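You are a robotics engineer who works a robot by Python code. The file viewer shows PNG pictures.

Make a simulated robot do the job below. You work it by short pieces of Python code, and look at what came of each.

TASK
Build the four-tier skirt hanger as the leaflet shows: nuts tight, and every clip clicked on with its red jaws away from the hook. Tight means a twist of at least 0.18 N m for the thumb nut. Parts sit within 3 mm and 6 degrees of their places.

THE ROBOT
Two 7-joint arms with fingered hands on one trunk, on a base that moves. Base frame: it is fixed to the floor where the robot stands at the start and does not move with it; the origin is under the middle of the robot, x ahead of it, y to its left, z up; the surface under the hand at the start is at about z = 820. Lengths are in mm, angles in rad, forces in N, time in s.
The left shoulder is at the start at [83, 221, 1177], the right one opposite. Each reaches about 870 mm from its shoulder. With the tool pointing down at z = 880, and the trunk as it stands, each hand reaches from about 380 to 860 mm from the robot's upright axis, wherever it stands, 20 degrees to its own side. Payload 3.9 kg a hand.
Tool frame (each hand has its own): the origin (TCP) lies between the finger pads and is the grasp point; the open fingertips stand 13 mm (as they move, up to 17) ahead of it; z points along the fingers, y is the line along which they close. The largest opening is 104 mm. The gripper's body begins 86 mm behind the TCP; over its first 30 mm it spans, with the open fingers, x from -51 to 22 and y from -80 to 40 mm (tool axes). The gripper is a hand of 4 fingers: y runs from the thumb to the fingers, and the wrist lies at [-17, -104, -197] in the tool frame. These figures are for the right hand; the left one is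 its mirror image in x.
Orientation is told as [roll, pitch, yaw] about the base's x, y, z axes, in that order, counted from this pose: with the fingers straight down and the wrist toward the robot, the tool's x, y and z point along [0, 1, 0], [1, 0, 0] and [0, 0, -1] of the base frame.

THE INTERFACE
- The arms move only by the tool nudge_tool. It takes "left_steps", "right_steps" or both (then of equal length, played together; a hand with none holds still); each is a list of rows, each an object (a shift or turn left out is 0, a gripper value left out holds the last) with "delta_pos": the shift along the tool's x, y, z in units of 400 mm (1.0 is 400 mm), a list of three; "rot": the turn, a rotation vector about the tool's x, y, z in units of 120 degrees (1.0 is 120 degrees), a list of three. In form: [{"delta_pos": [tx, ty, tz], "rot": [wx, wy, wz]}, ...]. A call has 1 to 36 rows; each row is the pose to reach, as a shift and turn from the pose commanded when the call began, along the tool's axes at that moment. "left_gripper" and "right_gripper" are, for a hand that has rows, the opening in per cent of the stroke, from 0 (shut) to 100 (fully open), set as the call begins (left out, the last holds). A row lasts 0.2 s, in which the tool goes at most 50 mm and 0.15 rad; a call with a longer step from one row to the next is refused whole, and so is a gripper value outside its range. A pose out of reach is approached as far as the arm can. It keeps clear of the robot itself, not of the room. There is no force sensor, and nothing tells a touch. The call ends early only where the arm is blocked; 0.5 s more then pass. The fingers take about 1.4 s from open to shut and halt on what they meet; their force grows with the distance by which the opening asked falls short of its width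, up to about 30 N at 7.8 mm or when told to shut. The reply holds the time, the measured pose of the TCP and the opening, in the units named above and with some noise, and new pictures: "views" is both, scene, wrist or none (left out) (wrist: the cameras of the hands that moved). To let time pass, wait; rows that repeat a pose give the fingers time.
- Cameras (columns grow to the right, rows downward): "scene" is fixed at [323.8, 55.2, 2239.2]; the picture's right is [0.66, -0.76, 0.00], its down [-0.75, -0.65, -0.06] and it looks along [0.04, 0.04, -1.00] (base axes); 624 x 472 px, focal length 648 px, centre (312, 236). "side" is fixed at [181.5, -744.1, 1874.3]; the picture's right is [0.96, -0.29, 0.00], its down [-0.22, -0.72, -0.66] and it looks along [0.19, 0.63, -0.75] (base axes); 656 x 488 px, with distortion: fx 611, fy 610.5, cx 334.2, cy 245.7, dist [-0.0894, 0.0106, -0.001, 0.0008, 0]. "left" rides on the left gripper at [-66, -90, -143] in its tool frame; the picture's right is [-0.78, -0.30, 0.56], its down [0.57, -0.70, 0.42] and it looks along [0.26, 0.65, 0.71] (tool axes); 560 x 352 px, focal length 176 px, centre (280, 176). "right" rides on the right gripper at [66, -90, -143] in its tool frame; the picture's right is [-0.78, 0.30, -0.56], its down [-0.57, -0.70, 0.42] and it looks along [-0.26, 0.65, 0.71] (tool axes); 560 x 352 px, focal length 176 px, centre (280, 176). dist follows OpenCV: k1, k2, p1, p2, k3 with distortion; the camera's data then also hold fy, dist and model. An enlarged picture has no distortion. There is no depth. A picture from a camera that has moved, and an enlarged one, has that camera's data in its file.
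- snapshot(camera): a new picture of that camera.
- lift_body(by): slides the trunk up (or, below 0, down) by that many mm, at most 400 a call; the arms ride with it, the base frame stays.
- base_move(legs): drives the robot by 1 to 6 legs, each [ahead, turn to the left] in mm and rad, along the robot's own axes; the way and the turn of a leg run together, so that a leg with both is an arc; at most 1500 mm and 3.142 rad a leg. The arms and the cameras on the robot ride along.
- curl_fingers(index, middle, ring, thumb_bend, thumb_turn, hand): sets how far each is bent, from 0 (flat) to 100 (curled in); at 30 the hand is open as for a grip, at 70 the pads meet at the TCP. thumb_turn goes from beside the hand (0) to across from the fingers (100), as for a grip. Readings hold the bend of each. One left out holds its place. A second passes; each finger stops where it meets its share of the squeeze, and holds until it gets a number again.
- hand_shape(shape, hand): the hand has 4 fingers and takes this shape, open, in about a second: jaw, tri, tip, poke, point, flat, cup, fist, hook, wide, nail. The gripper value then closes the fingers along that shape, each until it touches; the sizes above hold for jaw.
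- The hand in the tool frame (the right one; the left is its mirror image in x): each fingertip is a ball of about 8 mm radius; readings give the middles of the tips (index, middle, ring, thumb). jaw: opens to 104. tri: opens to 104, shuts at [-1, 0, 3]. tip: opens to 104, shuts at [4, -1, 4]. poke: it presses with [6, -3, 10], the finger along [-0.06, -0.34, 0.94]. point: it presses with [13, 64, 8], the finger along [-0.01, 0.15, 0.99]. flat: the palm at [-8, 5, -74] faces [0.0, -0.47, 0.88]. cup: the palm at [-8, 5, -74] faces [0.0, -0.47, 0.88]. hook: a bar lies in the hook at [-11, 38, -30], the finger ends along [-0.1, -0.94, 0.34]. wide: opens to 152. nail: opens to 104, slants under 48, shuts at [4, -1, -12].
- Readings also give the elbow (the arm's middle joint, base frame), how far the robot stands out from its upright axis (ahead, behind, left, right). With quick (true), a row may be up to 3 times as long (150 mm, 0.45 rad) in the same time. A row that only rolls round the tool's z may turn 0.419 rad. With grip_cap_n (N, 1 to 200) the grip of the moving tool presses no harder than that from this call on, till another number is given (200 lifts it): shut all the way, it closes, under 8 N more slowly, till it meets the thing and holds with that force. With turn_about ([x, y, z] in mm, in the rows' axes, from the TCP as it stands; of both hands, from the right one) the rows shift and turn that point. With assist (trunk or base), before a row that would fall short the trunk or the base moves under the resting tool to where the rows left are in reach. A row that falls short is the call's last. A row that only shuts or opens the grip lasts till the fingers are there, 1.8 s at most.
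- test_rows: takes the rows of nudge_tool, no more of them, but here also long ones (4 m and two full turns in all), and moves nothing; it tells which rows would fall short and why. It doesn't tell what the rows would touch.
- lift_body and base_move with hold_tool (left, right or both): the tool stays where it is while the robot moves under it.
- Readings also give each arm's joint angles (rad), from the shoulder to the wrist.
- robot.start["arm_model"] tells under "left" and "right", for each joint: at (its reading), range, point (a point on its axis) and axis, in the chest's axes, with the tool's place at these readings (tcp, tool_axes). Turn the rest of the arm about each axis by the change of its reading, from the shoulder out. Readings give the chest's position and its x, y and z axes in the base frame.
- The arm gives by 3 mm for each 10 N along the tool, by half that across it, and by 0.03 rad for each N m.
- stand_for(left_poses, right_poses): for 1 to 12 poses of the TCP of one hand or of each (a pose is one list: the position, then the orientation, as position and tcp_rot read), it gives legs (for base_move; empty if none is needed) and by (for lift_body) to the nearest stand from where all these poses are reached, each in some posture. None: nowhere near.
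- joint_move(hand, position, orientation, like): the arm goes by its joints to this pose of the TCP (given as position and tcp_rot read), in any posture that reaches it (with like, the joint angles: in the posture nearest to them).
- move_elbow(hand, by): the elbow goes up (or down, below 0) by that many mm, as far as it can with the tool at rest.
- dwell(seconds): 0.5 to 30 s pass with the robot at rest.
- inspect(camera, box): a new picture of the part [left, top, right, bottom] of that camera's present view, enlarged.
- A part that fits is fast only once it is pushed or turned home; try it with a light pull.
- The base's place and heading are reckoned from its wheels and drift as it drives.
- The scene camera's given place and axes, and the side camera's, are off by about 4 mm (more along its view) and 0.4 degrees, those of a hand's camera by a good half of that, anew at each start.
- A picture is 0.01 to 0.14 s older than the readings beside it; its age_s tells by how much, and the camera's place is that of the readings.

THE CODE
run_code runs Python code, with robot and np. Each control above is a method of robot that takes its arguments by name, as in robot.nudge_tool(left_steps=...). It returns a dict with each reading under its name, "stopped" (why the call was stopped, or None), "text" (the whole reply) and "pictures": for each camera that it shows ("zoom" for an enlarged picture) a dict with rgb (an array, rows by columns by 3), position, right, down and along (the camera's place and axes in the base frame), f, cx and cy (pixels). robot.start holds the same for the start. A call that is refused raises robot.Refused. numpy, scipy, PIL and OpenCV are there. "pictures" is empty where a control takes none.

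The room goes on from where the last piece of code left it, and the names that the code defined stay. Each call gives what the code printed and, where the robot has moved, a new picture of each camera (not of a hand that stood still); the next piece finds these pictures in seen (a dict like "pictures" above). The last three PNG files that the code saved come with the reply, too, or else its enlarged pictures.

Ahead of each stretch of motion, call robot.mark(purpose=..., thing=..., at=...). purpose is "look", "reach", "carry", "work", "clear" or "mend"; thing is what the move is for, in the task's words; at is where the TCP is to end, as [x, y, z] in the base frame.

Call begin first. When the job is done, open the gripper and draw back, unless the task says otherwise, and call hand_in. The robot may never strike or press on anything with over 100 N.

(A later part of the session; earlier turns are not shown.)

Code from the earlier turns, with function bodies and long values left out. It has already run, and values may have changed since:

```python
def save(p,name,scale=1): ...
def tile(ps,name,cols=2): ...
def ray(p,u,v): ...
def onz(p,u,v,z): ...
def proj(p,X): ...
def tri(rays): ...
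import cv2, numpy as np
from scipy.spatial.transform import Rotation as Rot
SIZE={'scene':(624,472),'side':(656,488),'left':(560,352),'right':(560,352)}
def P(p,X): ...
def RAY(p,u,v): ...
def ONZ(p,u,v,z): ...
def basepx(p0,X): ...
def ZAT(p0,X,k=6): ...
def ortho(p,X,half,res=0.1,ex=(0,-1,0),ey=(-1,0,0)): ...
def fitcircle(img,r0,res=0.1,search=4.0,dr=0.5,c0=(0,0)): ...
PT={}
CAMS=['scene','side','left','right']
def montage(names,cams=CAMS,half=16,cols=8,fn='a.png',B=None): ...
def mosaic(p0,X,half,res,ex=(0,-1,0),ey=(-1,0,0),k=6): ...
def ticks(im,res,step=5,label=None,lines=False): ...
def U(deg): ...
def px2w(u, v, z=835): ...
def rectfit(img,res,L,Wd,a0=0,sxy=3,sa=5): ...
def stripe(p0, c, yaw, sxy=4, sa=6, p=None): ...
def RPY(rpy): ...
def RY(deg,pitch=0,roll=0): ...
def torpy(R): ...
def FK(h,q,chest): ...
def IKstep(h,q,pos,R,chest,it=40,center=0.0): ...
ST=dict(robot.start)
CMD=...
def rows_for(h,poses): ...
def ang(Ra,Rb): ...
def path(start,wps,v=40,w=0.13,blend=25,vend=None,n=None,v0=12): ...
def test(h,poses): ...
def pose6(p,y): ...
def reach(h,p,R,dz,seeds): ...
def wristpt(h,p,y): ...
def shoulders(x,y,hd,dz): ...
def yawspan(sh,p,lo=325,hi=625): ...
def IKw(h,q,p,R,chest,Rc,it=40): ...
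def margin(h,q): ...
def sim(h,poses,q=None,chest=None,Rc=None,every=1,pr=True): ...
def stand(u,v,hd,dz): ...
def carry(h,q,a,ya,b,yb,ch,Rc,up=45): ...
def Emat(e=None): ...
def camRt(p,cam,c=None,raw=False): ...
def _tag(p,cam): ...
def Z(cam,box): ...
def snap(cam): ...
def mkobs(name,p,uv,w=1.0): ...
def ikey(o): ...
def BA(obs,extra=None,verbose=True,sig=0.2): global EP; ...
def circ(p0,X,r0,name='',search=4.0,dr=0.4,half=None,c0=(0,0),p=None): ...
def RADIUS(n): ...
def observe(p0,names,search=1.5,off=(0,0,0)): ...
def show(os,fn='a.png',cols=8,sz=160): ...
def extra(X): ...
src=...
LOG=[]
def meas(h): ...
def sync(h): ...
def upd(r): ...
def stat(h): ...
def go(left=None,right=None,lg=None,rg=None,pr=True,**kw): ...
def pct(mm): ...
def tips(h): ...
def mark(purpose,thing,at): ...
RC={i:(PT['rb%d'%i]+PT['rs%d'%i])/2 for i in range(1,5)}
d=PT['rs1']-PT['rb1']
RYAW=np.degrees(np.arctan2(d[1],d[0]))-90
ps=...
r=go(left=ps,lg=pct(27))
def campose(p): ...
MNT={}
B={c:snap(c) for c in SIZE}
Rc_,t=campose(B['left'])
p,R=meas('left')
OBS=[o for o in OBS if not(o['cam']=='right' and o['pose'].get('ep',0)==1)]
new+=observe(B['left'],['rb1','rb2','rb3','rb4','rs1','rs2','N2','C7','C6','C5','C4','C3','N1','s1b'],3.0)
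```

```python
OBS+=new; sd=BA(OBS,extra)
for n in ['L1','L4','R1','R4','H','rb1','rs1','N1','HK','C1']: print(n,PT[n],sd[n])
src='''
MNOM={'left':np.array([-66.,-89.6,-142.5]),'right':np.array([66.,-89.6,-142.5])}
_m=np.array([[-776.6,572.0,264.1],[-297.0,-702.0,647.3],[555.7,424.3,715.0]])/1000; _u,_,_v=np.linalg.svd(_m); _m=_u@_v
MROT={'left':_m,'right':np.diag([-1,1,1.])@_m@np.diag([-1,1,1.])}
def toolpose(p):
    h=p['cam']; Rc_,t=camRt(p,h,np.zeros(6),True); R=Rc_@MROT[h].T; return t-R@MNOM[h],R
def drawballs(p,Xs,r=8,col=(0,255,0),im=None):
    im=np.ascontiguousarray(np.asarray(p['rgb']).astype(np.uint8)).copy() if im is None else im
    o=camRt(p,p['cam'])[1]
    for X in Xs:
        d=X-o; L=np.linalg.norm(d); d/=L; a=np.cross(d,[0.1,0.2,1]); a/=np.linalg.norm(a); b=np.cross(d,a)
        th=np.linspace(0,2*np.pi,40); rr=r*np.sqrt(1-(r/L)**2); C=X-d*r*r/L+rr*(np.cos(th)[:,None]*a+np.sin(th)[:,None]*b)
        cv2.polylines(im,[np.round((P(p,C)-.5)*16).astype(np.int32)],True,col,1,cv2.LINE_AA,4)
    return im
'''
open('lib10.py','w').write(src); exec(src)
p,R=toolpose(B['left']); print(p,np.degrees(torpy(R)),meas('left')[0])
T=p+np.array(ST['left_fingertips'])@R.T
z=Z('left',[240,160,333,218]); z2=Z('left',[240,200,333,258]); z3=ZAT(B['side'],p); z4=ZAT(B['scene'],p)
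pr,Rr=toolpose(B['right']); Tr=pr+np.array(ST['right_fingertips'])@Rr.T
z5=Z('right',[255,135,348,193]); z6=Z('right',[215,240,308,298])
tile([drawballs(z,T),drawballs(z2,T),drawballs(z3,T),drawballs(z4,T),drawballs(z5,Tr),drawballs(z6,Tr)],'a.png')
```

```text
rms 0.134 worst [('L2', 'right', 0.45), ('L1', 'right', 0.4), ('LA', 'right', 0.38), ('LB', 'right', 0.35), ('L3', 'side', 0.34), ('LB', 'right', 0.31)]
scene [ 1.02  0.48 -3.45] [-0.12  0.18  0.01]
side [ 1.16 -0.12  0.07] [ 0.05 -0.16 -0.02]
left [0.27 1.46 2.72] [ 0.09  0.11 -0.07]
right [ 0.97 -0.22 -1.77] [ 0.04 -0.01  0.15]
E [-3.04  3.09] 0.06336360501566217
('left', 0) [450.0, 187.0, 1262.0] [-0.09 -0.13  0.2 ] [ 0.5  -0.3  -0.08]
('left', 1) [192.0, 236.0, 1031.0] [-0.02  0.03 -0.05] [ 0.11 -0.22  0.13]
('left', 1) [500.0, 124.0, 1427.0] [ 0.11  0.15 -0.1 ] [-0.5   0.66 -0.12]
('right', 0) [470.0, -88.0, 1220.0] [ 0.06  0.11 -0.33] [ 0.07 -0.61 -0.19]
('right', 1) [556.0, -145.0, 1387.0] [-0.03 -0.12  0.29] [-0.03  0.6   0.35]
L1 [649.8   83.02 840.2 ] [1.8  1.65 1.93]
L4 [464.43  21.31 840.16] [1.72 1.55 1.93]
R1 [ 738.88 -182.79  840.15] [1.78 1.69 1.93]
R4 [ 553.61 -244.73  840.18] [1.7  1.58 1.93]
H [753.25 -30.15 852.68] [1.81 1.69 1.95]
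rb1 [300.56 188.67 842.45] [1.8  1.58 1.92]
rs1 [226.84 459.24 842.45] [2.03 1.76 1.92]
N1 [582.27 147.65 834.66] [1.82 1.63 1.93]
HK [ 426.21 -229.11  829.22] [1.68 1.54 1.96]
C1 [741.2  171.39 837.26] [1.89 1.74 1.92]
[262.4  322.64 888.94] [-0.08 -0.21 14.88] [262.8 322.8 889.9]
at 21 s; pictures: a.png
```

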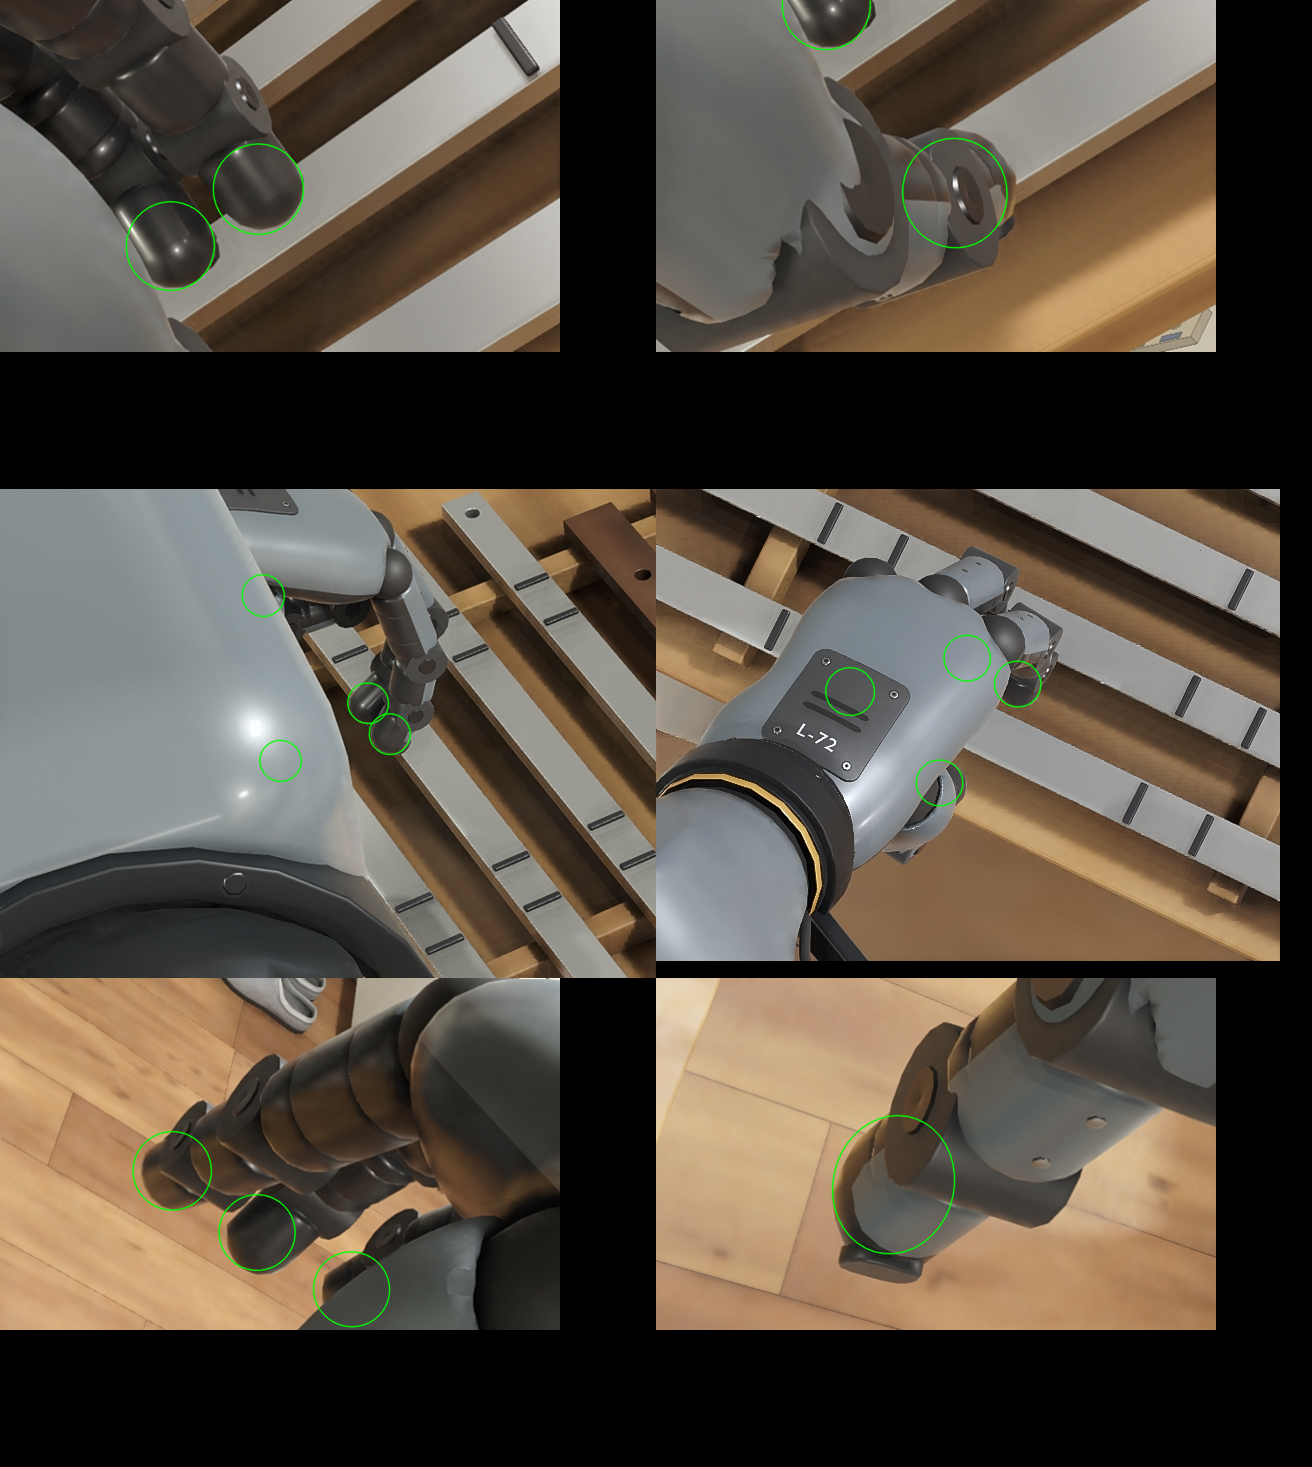

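```python
FIXED={}
def addball(name,p,X,duv,w=0.5):
    PT[name]=np.array(X,float); FIXED[name]=np.array(X,float); OBS.append(mkobs(name,p,P(p,X)+np.array(duv,float),w))
addball('Tl0',z,T[0],(0.5,-0.5)); addball('Tl1',z,T[1],(0.5,-1)); OBS.append(mkobs('Tl0',z3,P(z3,T[0])+[0,0],0.4)); OBS.append(mkobs('Tl1',z3,P(z3,T[1])+[0,0],0.3))
addball('Tr0',z5,Tr[0],(6,3)); addball('Tr1',z5,Tr[1],(5.5,4))
extra0=extra
def extra(X): return extra0(X)+[x for n in FIXED if n in X for x in (X[n]-FIXED[n])/0.5]
sd=BA(OBS,extra)
for n in ['L1','L4','R1','R4','H','rb1','rs1','N1','HK','C1']: print(n,PT[n],sd[n])
RC={i:(PT['rb%d'%i]+PT['rs%d'%i])/2 for i in range(1,5)}
src='''
def now(h):
    """best estimate of the present TCP pose: reading and camera place averaged"""
    p1,R1=meas(h); p2,R2=toolpose(snap(h))
    if np.linalg.norm(p1-p2)>2.5: return p2,R2
    return (p1+p2)/2,Rot.from_matrix([R1,R2]).mean().as_matrix()
def comp(h,p,R,g=1.0,cur=None):
    """command that should bring the measured pose to (p,R), given the present offset"""
    pm,Rm=cur or now(h); pc,Rc_=CMD[h]
    return np.asarray(p,float)-g*(pm-pc), Rot.from_rotvec(-g*Rot.from_matrix(Rm@Rc_.T).as_rotvec()).as_matrix()@R
def grip(h,mm=0,cap=None,**kw):
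    a={'lg' if h=='left' else 'rg':pct(mm),h:[CMD[h]]}
    if cap is not None: a['grip_cap_n']=cap
    return go(**a,**kw)
'''
open('lib11.py','w').write(src); exec(src)
g=RC[1]+U(RYAW)*0.6+[0,0,-0.7]
tgt=comp('left',g,RY(RYAW),0.8); print(g,tgt[0])
mark('reach','rail 1',g)
go(left=path(CMD['left'],[(tgt[0]+[0,0,22],tgt[1]),tgt],v=25,vend=6,blend=10))
print(now('left')[0]-g)
B={c:snap(c) for c in SIZE}
tile([Z('left',[215,165,355,255]),ZAT(B['scene'],g),ZAT(B['side'],g)],'a.png',3)
```

```text
rms 0.133 worst [('L2', 'right', 0.45), ('L1', 'right', 0.4), ('LA', 'right', 0.38), ('LB', 'right', 0.34), ('L3', 'side', 0.34), ('LB', 'right', 0.31)]
scene [ 0.8   0.14 -2.2 ] [-0.1   0.18 -0.02]
side [ 1.68 -0.32  1.56] [ 0.05 -0.18 -0.04]
left [0.18 1.81 3.46] [ 0.07  0.09 -0.09]
right [ 0.01 -0.69 -1.3 ] [ 0.05 -0.01  0.12]
E [-3.2   3.16] 0.06754634618880265
('left', 0) [450.0, 187.0, 1262.0] [-0.11 -0.09  0.21] [ 0.52 -0.29 -0.06]
('left', 1) [192.0, 236.0, 1031.0] [ 0.   -0.07 -0.1 ] [ 0.18 -0.21  0.02]
('left', 1) [500.0, 124.0, 1427.0] [ 0.11  0.22 -0.06] [-0.63  0.62 -0.05]
('right', 0) [470.0, -88.0, 1220.0] [ 0.11  0.13 -0.33] [ 0.08 -0.56 -0.16]
('right', 1) [556.0, -145.0, 1387.0] [-0.11 -0.15  0.3 ] [-0.03  0.55  0.29]
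L1 [649.85  83.85 839.77] [0.65 0.51 0.8 ]
L4 [464.61  22.06 839.73] [0.56 0.46 0.8 ]
R1 [ 739.04 -181.76  839.71] [0.79 0.58 0.81]
R4 [ 553.9  -243.78  839.75] [0.73 0.53 0.81]
H [753.3  -29.2  852.25] [0.75 0.55 0.84]
rb1 [300.73 189.22 842.01] [0.49 0.53 0.74]
rs1 [226.88 459.6  842.02] [0.59 0.75 0.75]
N1 [582.31 148.4  834.23] [0.6  0.51 0.78]
HK [ 426.56 -228.25  828.78] [0.69 0.5  0.87]
C1 [741.15 172.22 836.83] [0.72 0.59 0.77]
[264.38 324.57 841.32] [266.45 324.79 840.62]
t=22.4 left [265.2 323.6 844.9] rpy [ 0.17 -0.34 15.47] | meas-cmd [-1.25 -1.19  4.28] mrad [ 4.01 -8.29 -2.7 ] | open 28.3
[ 0.51 -0.75  3.54]
at 22 s; pictures: scene, left, side, a.png
```

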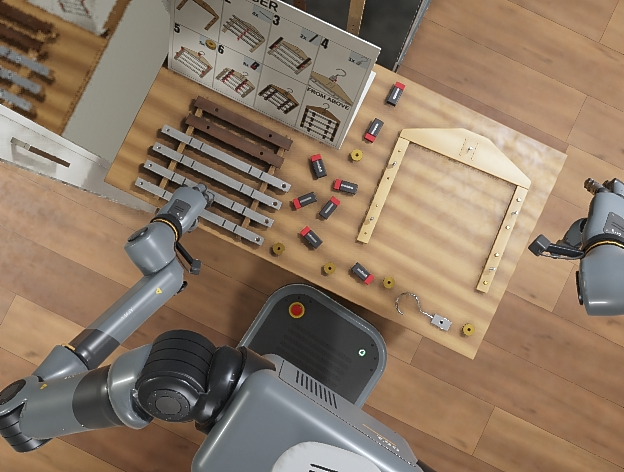

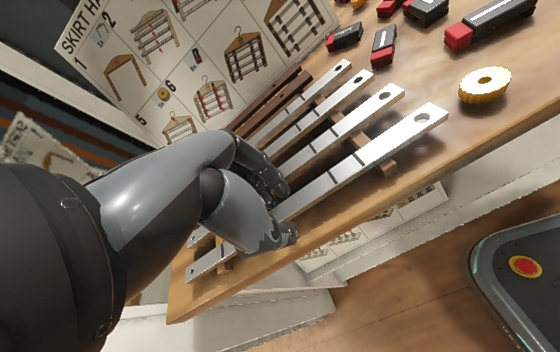

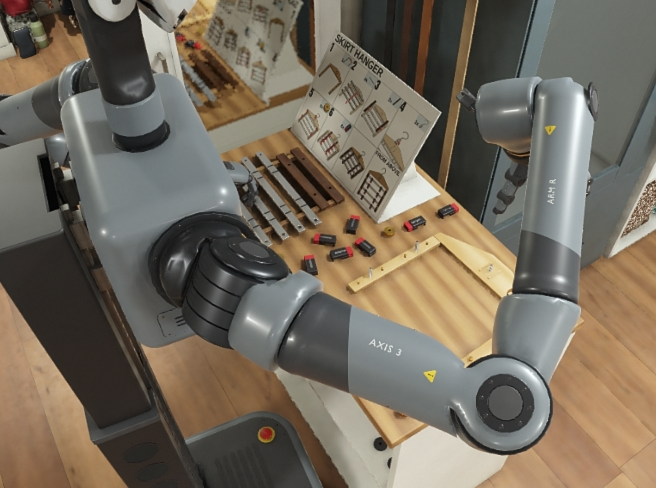

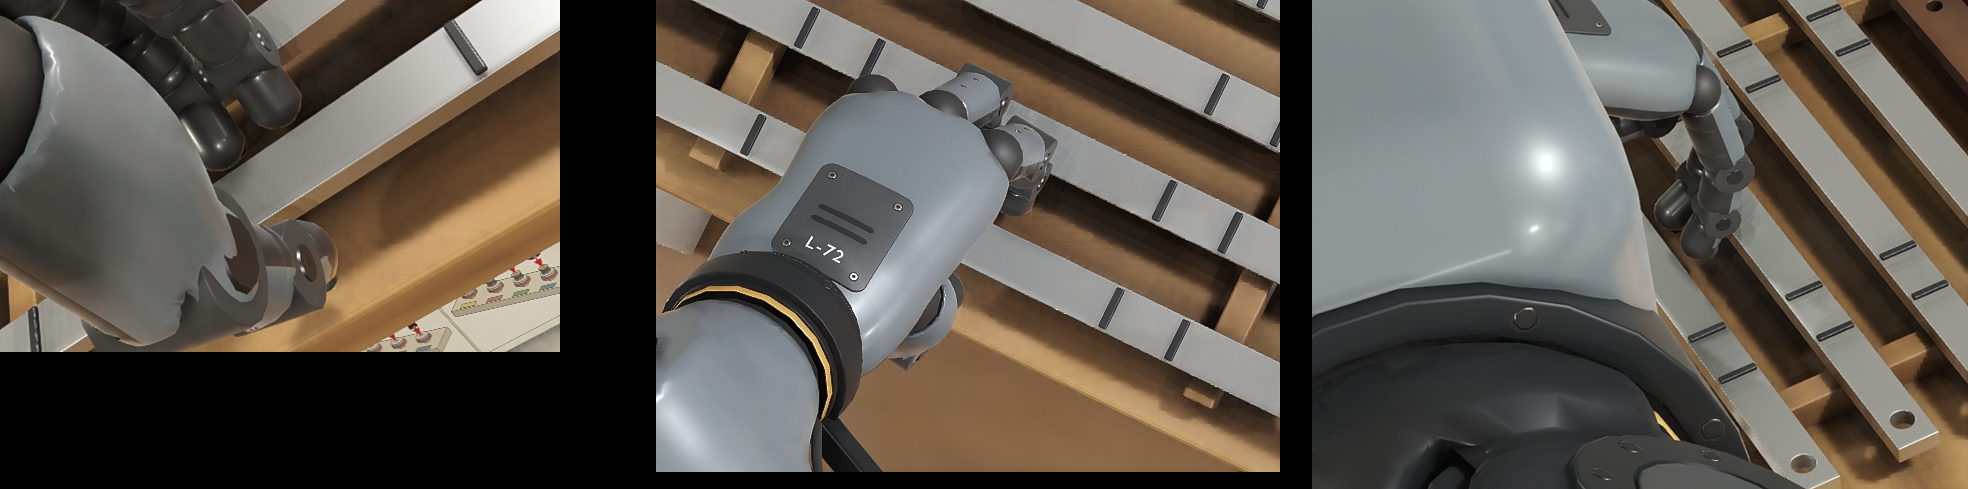

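```python
p,R=toolpose(snap('left')); print(p,np.degrees(torpy(R)),p-CMD['left'][0],Rot.from_matrix(R@CMD['left'][1].T).as_rotvec()*1000); print(LOG[-1])
```

```text
[264.58 324.04 844.82] [ 0.32 -0.35 15.33] [-1.87 -0.75  4.2 ] [ 6.56 -7.64 -5.14]
time: 22.4
left_position: [265.2, 323.6, 844.9]
left_tcp_rot: [0.003, -0.006, 0.27]
left_opening: 28.3
left_shape: tri
left_bend: [60.0, 62.0, 95.0, 59.0, 100.0]
left_fingertips: [[-8.5, 20.8, 3.6], [11.2, 20.2, 4.4], [29.7, -7.4, -53.3], [0.4, -22.3, 3.4]]
left_joint angles: [-1.002, 0.775, -0.073, 2.091, 0.086, -0.374, 0.665]
left_elbow: [-124.0, 243.3, 1231.4]
right_position: [653.4, -199.1, 1243.3]
right_tcp_rot: [0.002, 0.0, 0.14]
right_opening: 103.7
right_shape: jaw
right_bend: [30.0, 30.0, 30.0, 30.0, 98.0]
right_fingertips: [[11.8, 59.1, 3.0], [-11.4, 60.4, 3.7], [-35.1, 59.9, -0.3], [0.1, -60.1, 0.6]]
right_joint angles: [1.002, 1.121, -0.532, 1.892, -2.068, 1.573, -2.344]
right_elbow: [414.4, -523.2, 1322.9]
left joints allow a turn about the tool's z of: [5.236, -1.047]
trunk travel left (down, up): [-792.0, 148.0]
robot x, y, heading: [80.1, -123.4, 0.139]
stands out: [635.0, 244.0, 472.0, 519.0]
chest position: [79.5, -125.6, 1339.7]
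chest axes: [[0.99, 0.1407, 0.0009], [-0.1407, 0.99, 0.001], [-0.0007, -0.0011, 1.0]]
at 22 s; pictures: none, as the robot has not moved
```

```python
go(left=[(g+U(RYAW)*0.3+[0,0,-0.3],CMD['left'][1])]*2,lg=pct(21.5)); print(ST['left_fingertips'])
print(now('left')[0]-g)
B={c:snap(c) for c in SIZE}
new=observe(B['scene'],['rb1','rs1','rb2','rs2'],2.0); print([(o['name'],o['Y']-PT[o['name']]) for o in new])
tile([Z('left',[215,165,355,255]),ZAT(B['scene'],g),ZAT(B['side'],g)],'a.png',3)
```

```text
t=23.3 left [263.9 324.1 843.9] rpy [ 0.06 -0.34 15.36] | meas-cmd [-0.77 -0.55  2.88] mrad [ 2.08 -8.83 -4.7 ] | open 21.0
[[-7.7, 18.8, 3.7], [10.9, 17.7, 3.8], [29.7, -7.4, -53.3], [0.0, -18.9, 3.1]]
[-0.73 -0.69  2.6 ]
[('rb1', array([0.  , 0.04, 0.  ])), ('rs1', array([1.48, 2.  , 0.  ])), ('rb2', array([-2.12, -0.4 ,  0.  ])), ('rs2', array([-1.8 ,  0.12,  0.  ]))]
at 23 s; pictures: scene, left, side, a.png
```

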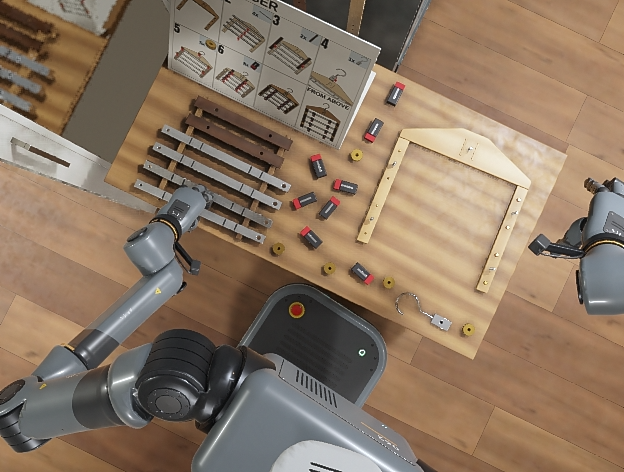

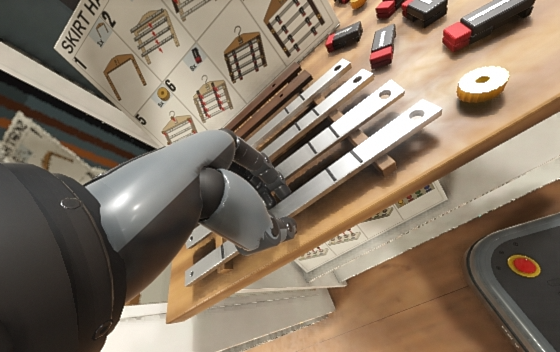

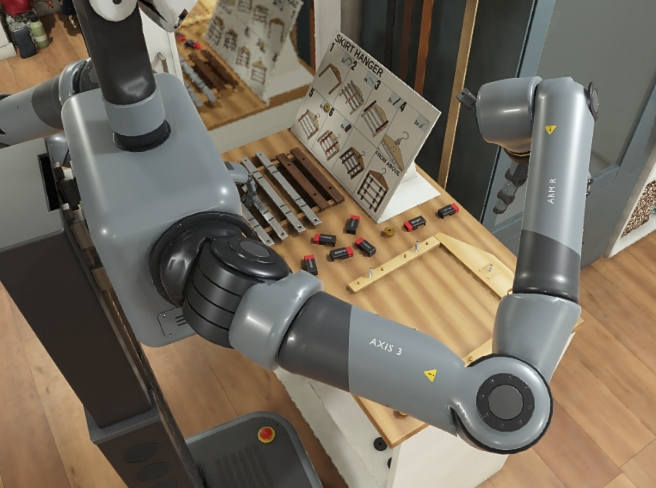

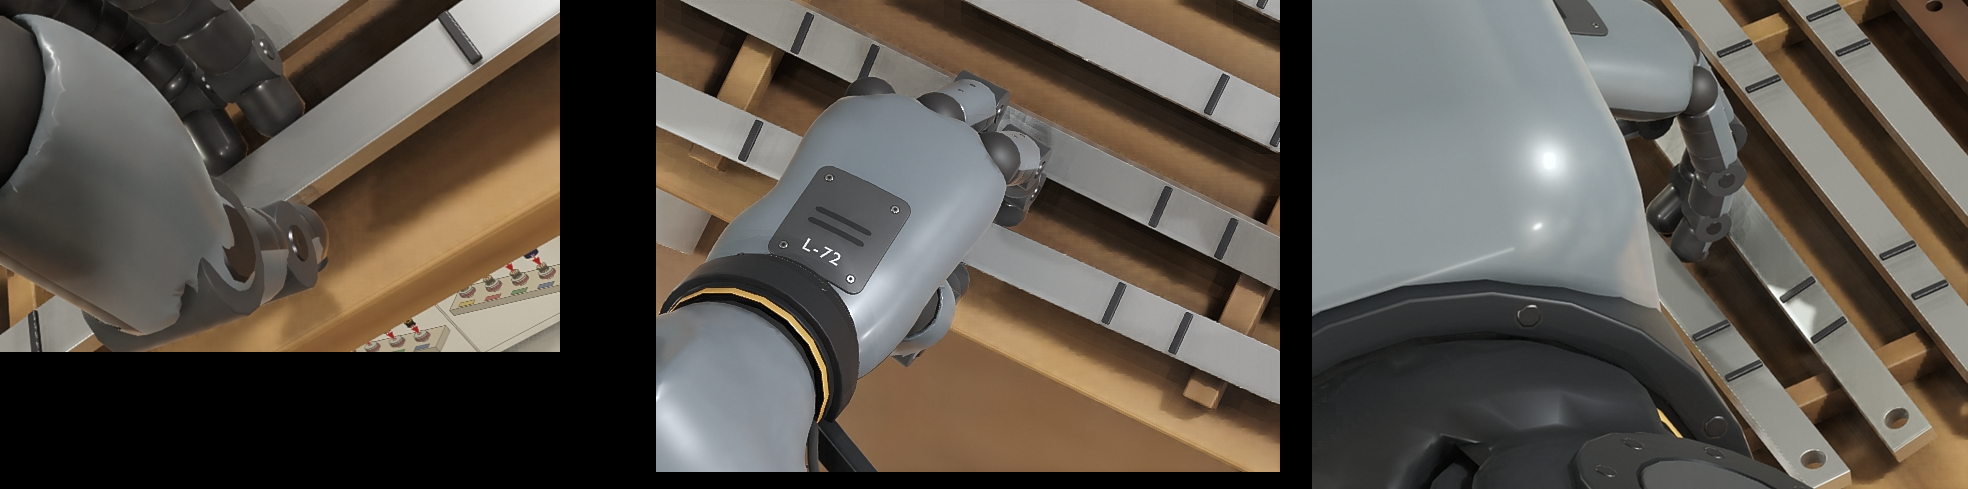

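```python
c0=CMD['left']
go(left=[(c0[0]+[0,0,2.2],c0[1])]*2)
grip('left',0,cap=25); print(ST['left_fingertips'])
B={c:snap(c) for c in SIZE}
new=observe(B['scene'],['rb1','rs1','rb2','rs2'],2.5); print([(o['name'],o['Y']-PT[o['name']]) for o in new]); show(new,'b.png')
tile([Z('left',[215,165,355,255]),ZAT(B['scene'],g),ZAT(B['side'],g)],'a.png',3)
```

```text
t=23.9 left [264.1 324.4 844.9] rpy [ 0.11 -0.06 15.3 ] | meas-cmd [-0.57 -0.25  1.68] mrad [ 1.7  -3.74 -5.7 ] | open 20.5
t=25.2 left [262.8 324.5 842.3] rpy [ 0.17  0.4  15.41] | meas-cmd [-1.87 -0.15 -0.92] mrad [ 0.53  4.24 -3.71] | open 10.9
[[-7.4, 14.8, 3.5], [10.6, 14.0, 3.9], [30.5, -6.8, -59.3], [1.1, -13.9, 2.8]]
[('rb1', array([0.34, 0.9 , 0.  ])), ('rs1', array([-2.74, -0.1 ,  0.  ])), ('rb2', array([-0.06,  0.1 ,  0.  ])), ('rs2', array([0.3 , 0.18, 0.  ]))]
at 25 s; pictures: scene, left, side, b.png, a.png
```

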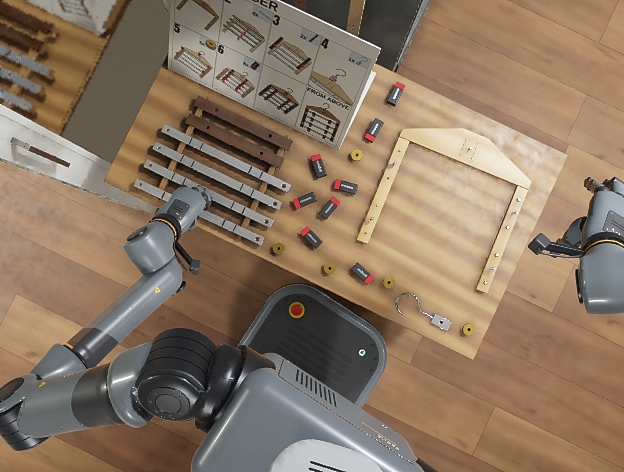

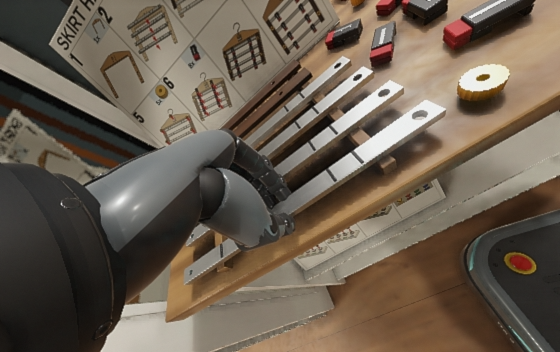

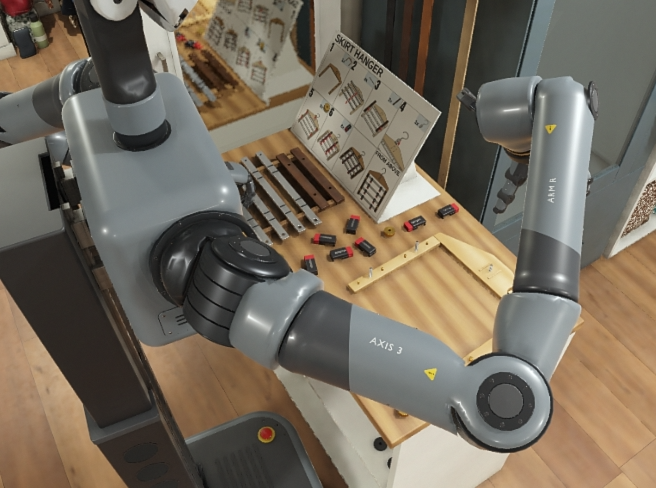

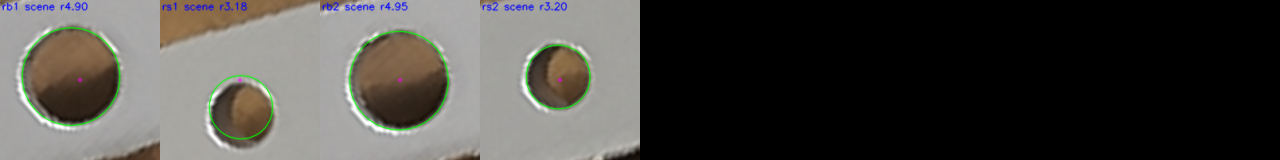

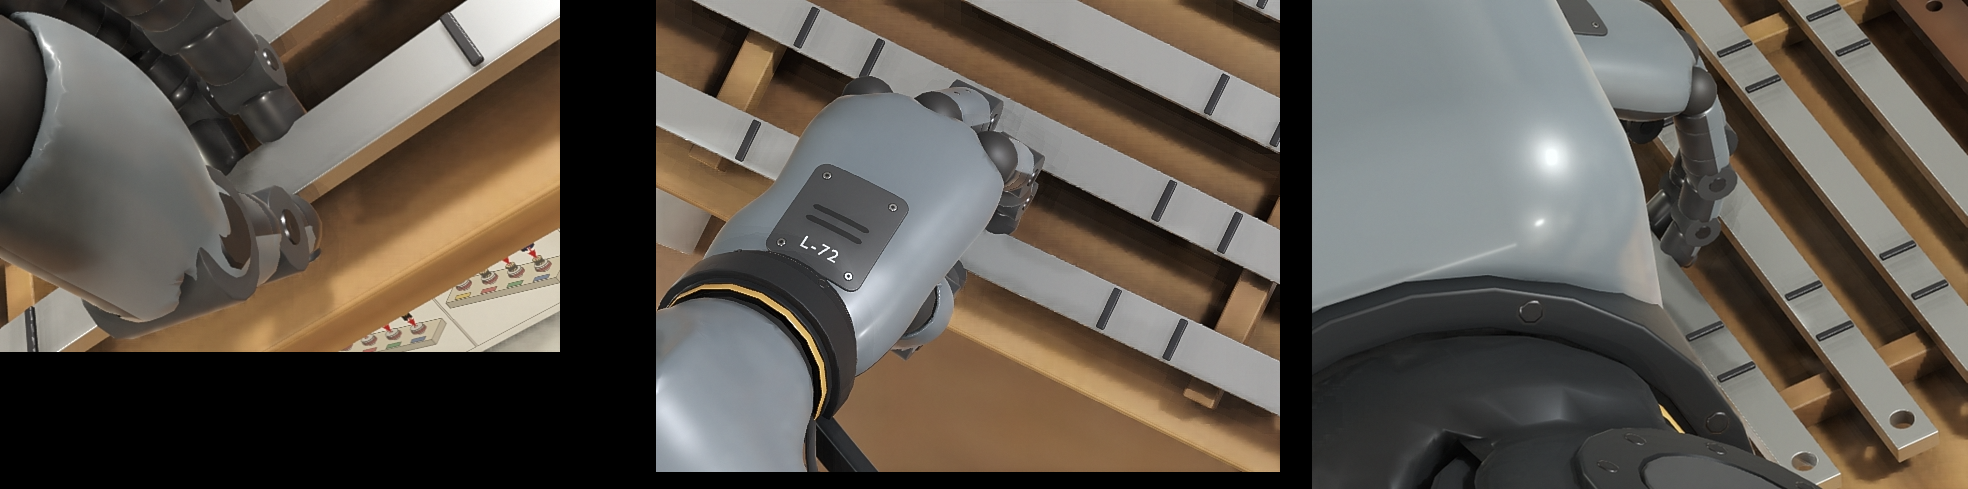

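```python
src='''
def tri_obs(os):
    rays=[]
    for o in os:
        R,t=camRt(o['pose'],o['cam']); d=R@np.array([o['n'][0],o['n'][1],1.]); rays.append((t,d/np.linalg.norm(d)))
    return tri(rays)
def find(X,r0,cams,name='',search=2.5,Bs=None,dr=0.125,half=None):
    os=[]
    for c in cams:
        p0=(Bs or B)[c]; (u,v),dep=basepx(p0,X); W,H=SIZE[c]
        if dep<5 or u<3 or v<3 or u>W-3 or v>H-3: continue
        os.append(circ(p0,X,r0,name,search=search,dr=dr,half=half or max(8,r0+search+1.5)))
    return os
def yawof(d): return float(np.degrees(np.arctan2(d[1],d[0])))
def look(): 
    global B
    B={c:snap(c) for c in SIZE}
def fit2(a,b,A,Bb):
    """rigid move (R,t) taking points a,b to A,Bb with the least turn"""
    u=(b-a)/np.linalg.norm(b-a); v=(Bb-A)/np.linalg.norm(Bb-A); ax=np.cross(u,v); s=np.linalg.norm(ax)
    R=Rot.from_rotvec(ax/s*np.arctan2(s,u@v)).as_matrix() if s>1e-9 else np.eye(3)
    return R,(A+Bb)/2-R@(a+b)/2
'''
open('lib12.py','w').write(src); exec(src)
look()
ob=find(PT['rb1'],4.9,['scene','side','left'],'big',4); os_=find(PT['rs1'],3.2,['scene','left'],'small',5)
show(ob+os_,'b.png'); hb=tri_obs(ob); hs=tri_obs(os_); print(hb,hs)
pn,Rn=now('left'); HB=Rn.T@(hb[0]-pn); HS=Rn.T@(hs[0]-pn); print(HB,HS)
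ZF=PT['L1'][2]-7; print('frame top',ZF)
def rail_target(j,dz):
    Rm,t=fit2(pn+Rn@HB,pn+Rn@HS,np.r_[PT['R%d'%j][:2],ZF+8+dz],np.r_[PT['L%d'%j][:2],ZF+8+dz])
    return Rm@pn+t,Rm@Rn
tp,tR=rail_target(1,14); print(tp,np.degrees(torpy(tR)))
c0=CMD['left']
ps=path(c0,[(c0[0]+[0,0,50],c0[1]),(np.r_[(c0[0][:2]+tp[:2])/2+[25,25],895],RY(17)),(np.r_[tp[:2],893],tR),(tp,tR)],blend=22,vend=8)
print(sim('left',ps,every=4)); print(test('left',ps)['text'])
```

```text
(array([301.28, 189.93, 842.81]), [0.22552591071718858, 0.4398294308301291, 0.4939755389749015]) (array([224.36, 459.2 , 841.73]), [1.1262254233509355, 1.1262254233509226])
[-139.88    0.96   -0.92] [140.14  -1.81   1.22]
frame top 832.7683499484599
[694.89 -48.96 854.91] [ 0.44  0.32 17.99]
3 [333. 279. 894.] 16 [-0.88  1.05 -0.2   2.25 -0.1  -0.61  1.11] elbow [ -77.  311. 1250.] 
7 [462. 192. 895.] 17 [-0.26  0.88 -0.58  2.15 -0.05 -1.02  1.1 ] elbow [  41.  311. 1146.] 
11 [575.  85. 894.] 17 [ 0.17  0.54 -0.79  1.84 -0.08 -1.24  1.12] elbow [ 171.  244. 1088.] 
15 [676. -28. 893.] 18 [ 0.53  0.18 -0.88  1.33 -0.07 -1.25  1.2 ] elbow [ 284.  147. 1100.] 
18 [695. -49. 855.] 18 [ 0.6   0.09 -0.93  1.07 -0.08 -1.12  1.27] elbow [ 302.  116. 1109.] 
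(array([ 0.6 ,  0.09, -0.93,  1.07, -0.08, -1.12,  1.27]), (0.06, 1, 1))
every row is in reach
left fingertips at the last pose, as now bent (base frame): [[709.0, -53.0, 850.0], [703.0, -35.0, 850.0], [678.0, -23.0, 914.0], [680.0, -53.0, 851.0]]
at 25 s; pictures: scene, side, b.png
```

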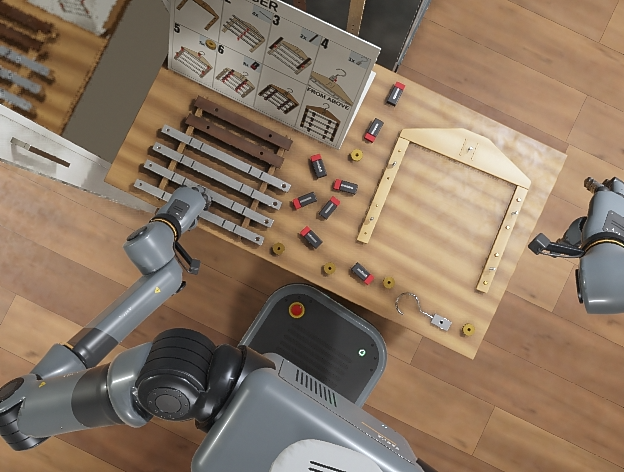

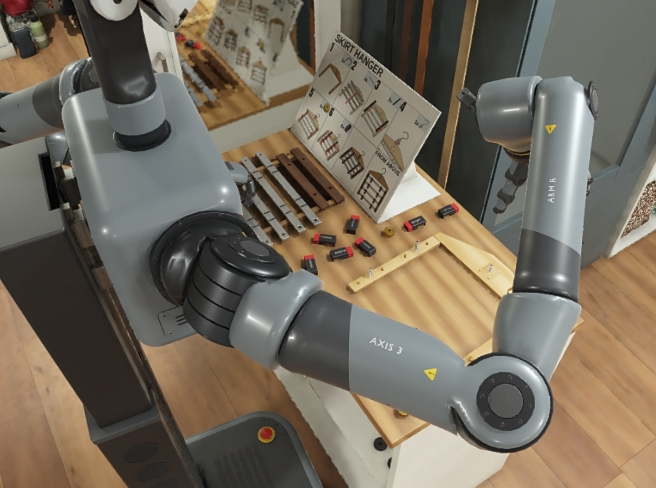

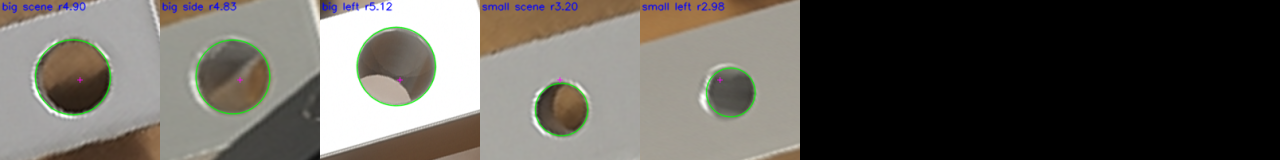

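```python
ps=path(c0,[(c0[0]+[0,0,50],c0[1]),(np.r_[(c0[0][:2]+tp[:2])/2+[0,-15],895],RY(17)),(np.r_[tp[:2],893],tR),(tp,tR)],blend=22,vend=8)
print(test('left',ps)['text'])
mark('carry','rail 1',tp-[0,0,14])
go(left=ps); print(ST['left_fingertips'])
look(); pn,Rn=now('left')
ob=find(pn+Rn@HB,4.9,CAMS,'big',4); os_=find(pn+Rn@HS,3.2,CAMS,'small',4)
show(ob+os_,'b.png',4,200)
for o in ob+os_: print(o['name'],o['cam'],o['Y'])
print(PT['R1'],PT['L1'])
```

```text
every row is in reach
left fingertips at the last pose, as now bent (base frame): [[709.0, -53.0, 850.0], [703.0, -35.0, 850.0], [678.0, -23.0, 914.0], [680.0, -53.0, 851.0]]
t=29.5 left [693.7 -51.3 853.2] rpy [ 0.4   0.63 17.59] | meas-cmd [-1.19 -2.34 -1.71] mrad [-2.21  4.9  -7.06] | open 10.8
[[-7.1, 15.8, 4.5], [10.6, 14.0, 3.9], [29.8, -4.6, -64.1], [1.1, -13.9, 2.8]]
big scene [ 738.49 -184.28  854.05]
big side [ 735.61 -187.4   854.05]
big left [ 738.61 -183.72  854.05]
big right [ 738.97 -183.44  854.05]
small scene [648.61  81.48 853.92]
small side [646.21  77.88 853.92]
small left [648.53  80.4  853.92]
small right [649.17  81.76 853.92]
[ 739.04 -181.76  839.71] [649.85  83.85 839.77]
at 30 s; pictures: scene, left, side, b.png
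```

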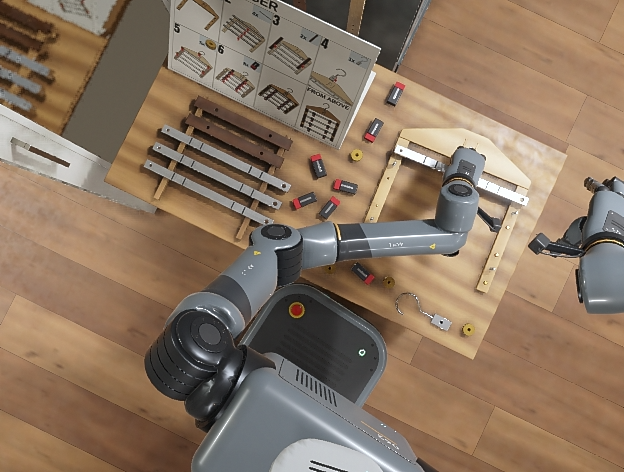

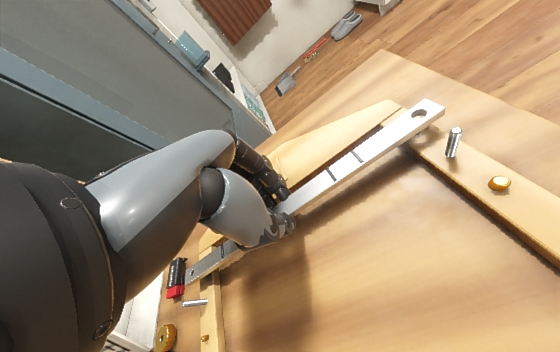

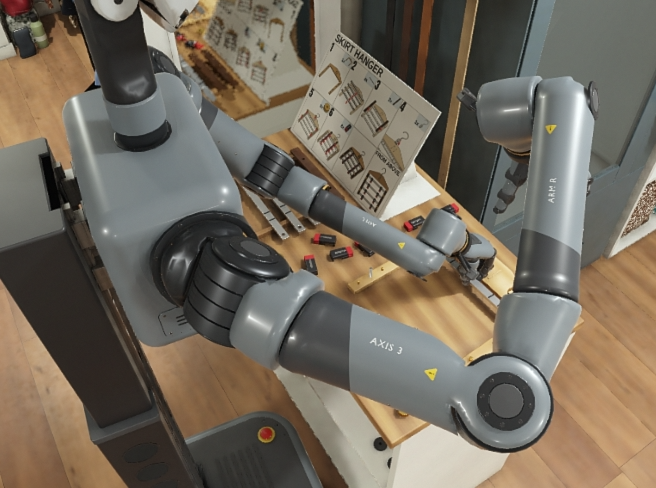

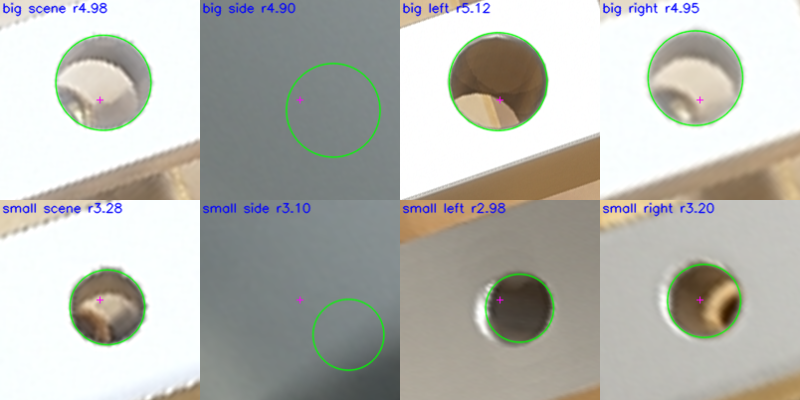

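```python
src='''
def shiftcmd(h,Rm,t,dz=0):
    p,R=CMD[h]; return Rm@p+t+[0,0,dz],Rm@R
def holes(h,specs,cams,search=2.0,fn='b.png'):
    """specs: list of (tool-frame point, radius). xy from the scene ray at the triangulated height"""
    look(); pn,Rn=now(h); out=[]; allo=[]
    for X,r0 in specs:
        os=find(pn+Rn@X,r0,cams,'',search); allo+=os
        Y,e=tri_obs(os) if len(os)>1 else (os[0]['Y'],[0]); sc=[o for o in os if o['cam']=='scene']
        if sc:
            R,t=camRt(sc[0]['pose'],'scene'); d=R@np.r_[sc[0]['n'],1.]; Ys=t+d*(Y[2]-t[2])/d[2]
        else: Ys=Y
        print(' hole',Ys,'tri',Y,np.round(e,2),'pred',pn+Rn@X); out.append(Ys)
    show(allo,fn,len(allo),200); return out,pn,Rn
'''
open('lib13.py','w').write(src); exec(src)
hb,hs=ob[0]['Y'],os_[0]['Y']; HB=Rn.T@(hb-pn); HS=Rn.T@(hs-pn)
Rm,t=fit2(hb,hs,np.r_[PT['R1'][:2],ZF+17],np.r_[PT['L1'][:2],ZF+17])
tg=shiftcmd('left',Rm,t)
go(left=[(tg[0]+[0,0,2],tg[1]),tg])
(hb,hs),pn,Rn=holes('left',[(HB,4.95),(HS,3.25)],['scene','left','right'])
print('err big',hb-PT['R1'],'small',hs-PT['L1'])
```

```text
t=30.2 left [693.3 -47.7 848.6] rpy [ 0.4   0.63 17.59] | meas-cmd [-2.49 -1.18 -2.1 ] mrad [-2.63  4.76 -4.92] | open 10.8
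 hole [ 739.78 -180.81  847.78] tri [ 739.81 -180.46  847.78] [0.35 0.54 0.85] pred [ 738.78 -181.06  848.47]
 hole [650.09  85.19 846.89] tri [650.12  85.63 846.89] [0.44 0.4  0.72] pred [649.07  84.76 848.48]
err big [0.74 0.95 8.07] small [0.24 1.35 7.12]
at 30 s; pictures: scene, left, side, b.png
```

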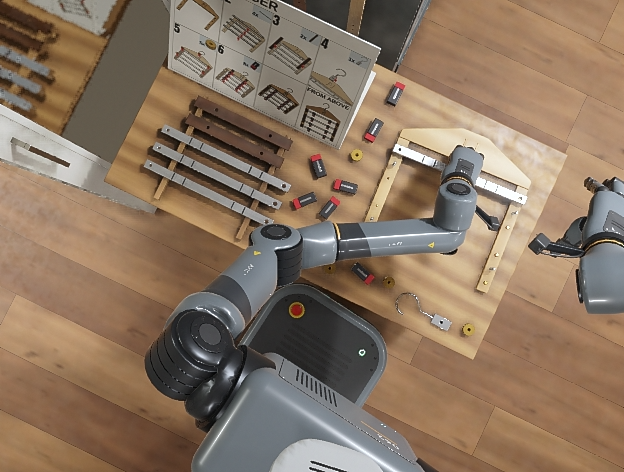

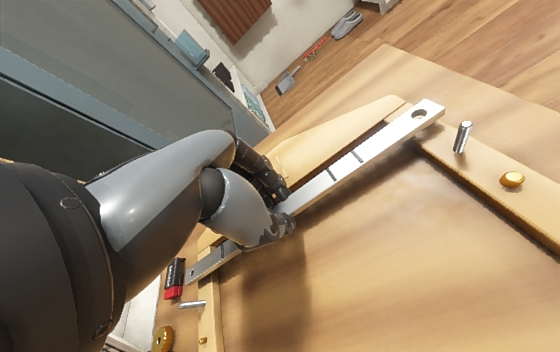

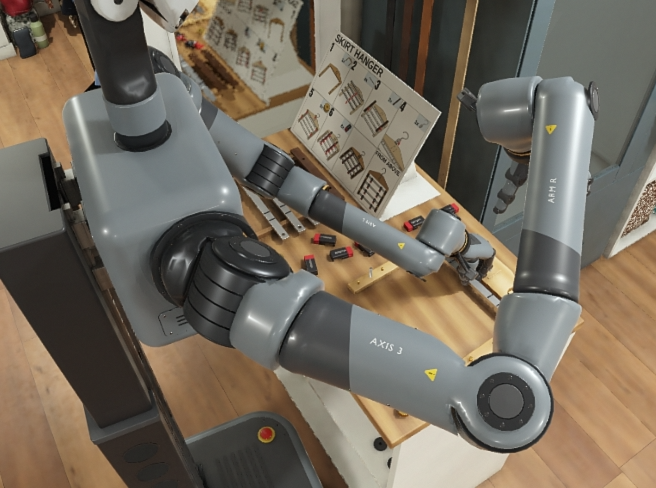

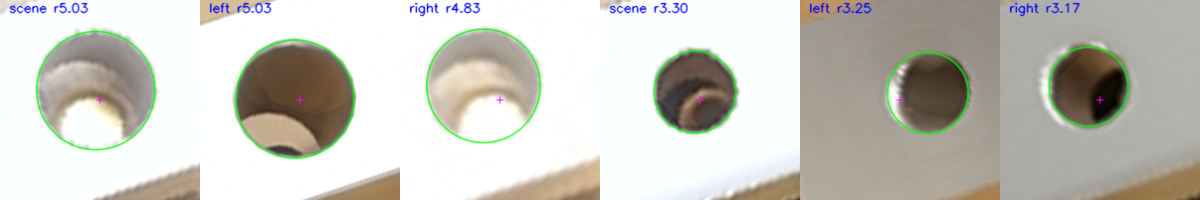

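```python
p,R=CMD['left']; d=np.array([-0.4,-0.9,0])
go(left=[(p+d+[0,0,-1.5],R),(p+d+[0,0,-4.5],R),(p+d+[0,0,-8],R)])
(hb,hs),pn,Rn=holes('left',[(HB,4.95),(HS,3.25)],['scene','left','right'])
print('err big',hb-PT['R1'],'small',hs-PT['L1']); print(ST['left_fingertips'])
new=observe(B['scene'],['H','RA','LA','R2','L2'],1.5); print([(o['name'],o['Y']-PT[o['name']]) for o in new])
tile([ZAT(B['left'],hb),ZAT(B['left'],hs)],'a.png')
```

```text
t=31.2 left [693.8 -48.4 840.6] rpy [ 0.4   0.52 17.59] | meas-cmd [-1.59 -0.98 -2.1 ] mrad [-2.02  2.85 -4.92] | open 10.8
 hole [ 738.61 -181.54  840.92] tri [ 738.63 -181.18  840.92] [0.36 0.54 0.85] pred [ 738.46 -181.76  841.29]
 hole [649.27  84.3  841.04] tri [649.3   84.61 841.04] [0.31 0.44 0.62] pred [648.74  84.06 841.39]
err big [-0.44  0.22  1.21] small [-0.58  0.46  1.27]
[[-7.1, 15.8, 4.5], [10.6, 14.0, 3.9], [29.8, -4.6, -64.1], [1.1, -13.9, 2.8]]
[('H', array([0.22, 0.06, 0.  ])), ('RA', array([ 0.02, -0.02,  0.  ])), ('LA', array([-0.14,  0.14,  0.  ])), ('R2', array([-0.02,  0.06,  0.  ])), ('L2', array([ 0.22, -0.14,  0.  ]))]
at 31 s; pictures: scene, left, side, b.png, a.png
```

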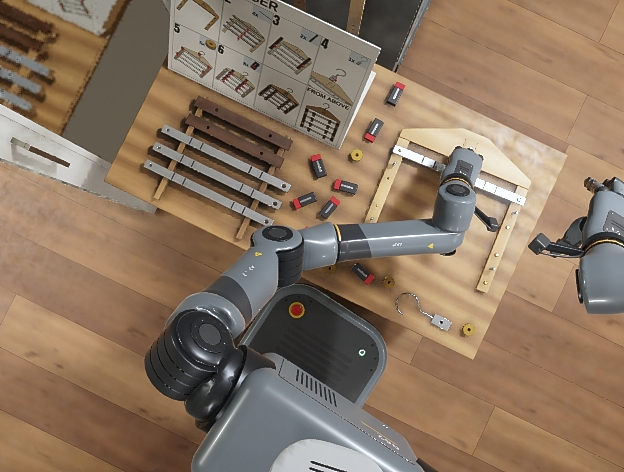

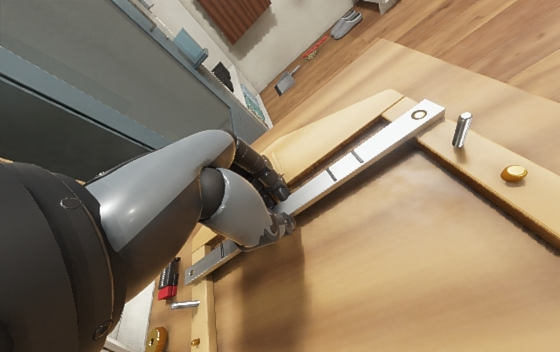

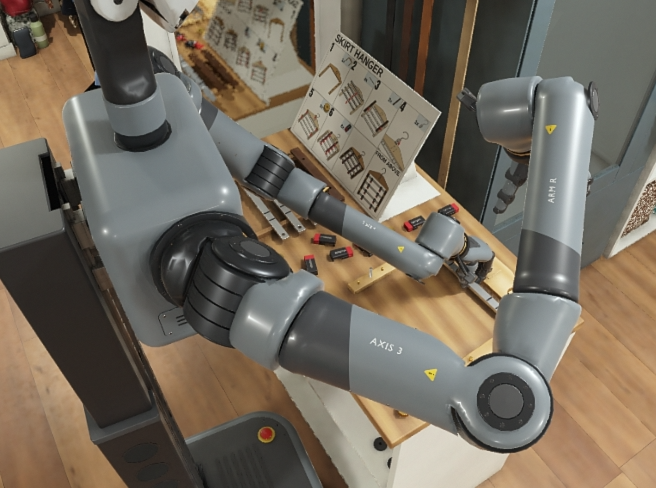

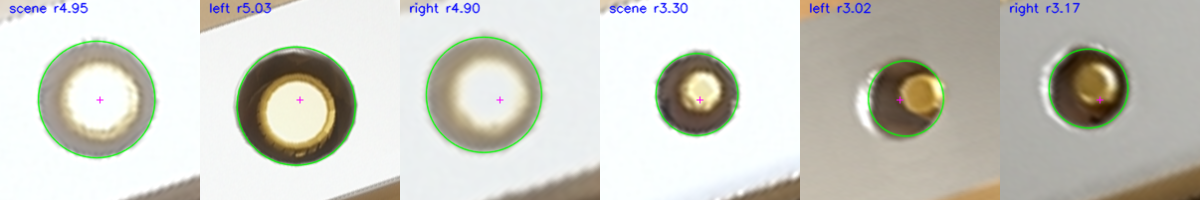

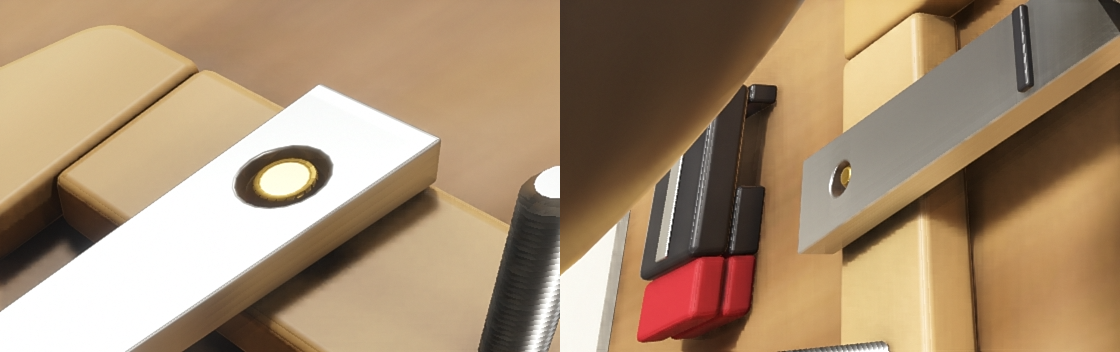

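```python
ims=[]
for c,xo in[('side',-7),('left',-7),('left',10.6),('right',-7),('side',10.6),('right',10.6)]:
    X=pn+Rn@np.array([xo,10,-15.]); ims.append(ticks(mosaic(B[c],X,(45,35),0.2,Rn[:,1],Rn[:,2]),0.2,5,'%s x=%g centre y=10 z=-15'%(c,xo)))
tile(ims,'a.png',3)
tile([ZAT(B['side'],pn+[0,0,20]),ZAT(B['right'],pn+[0,0,20])],'b.png')
```

```text
at 31 s; pictures: a.png, b.png
```

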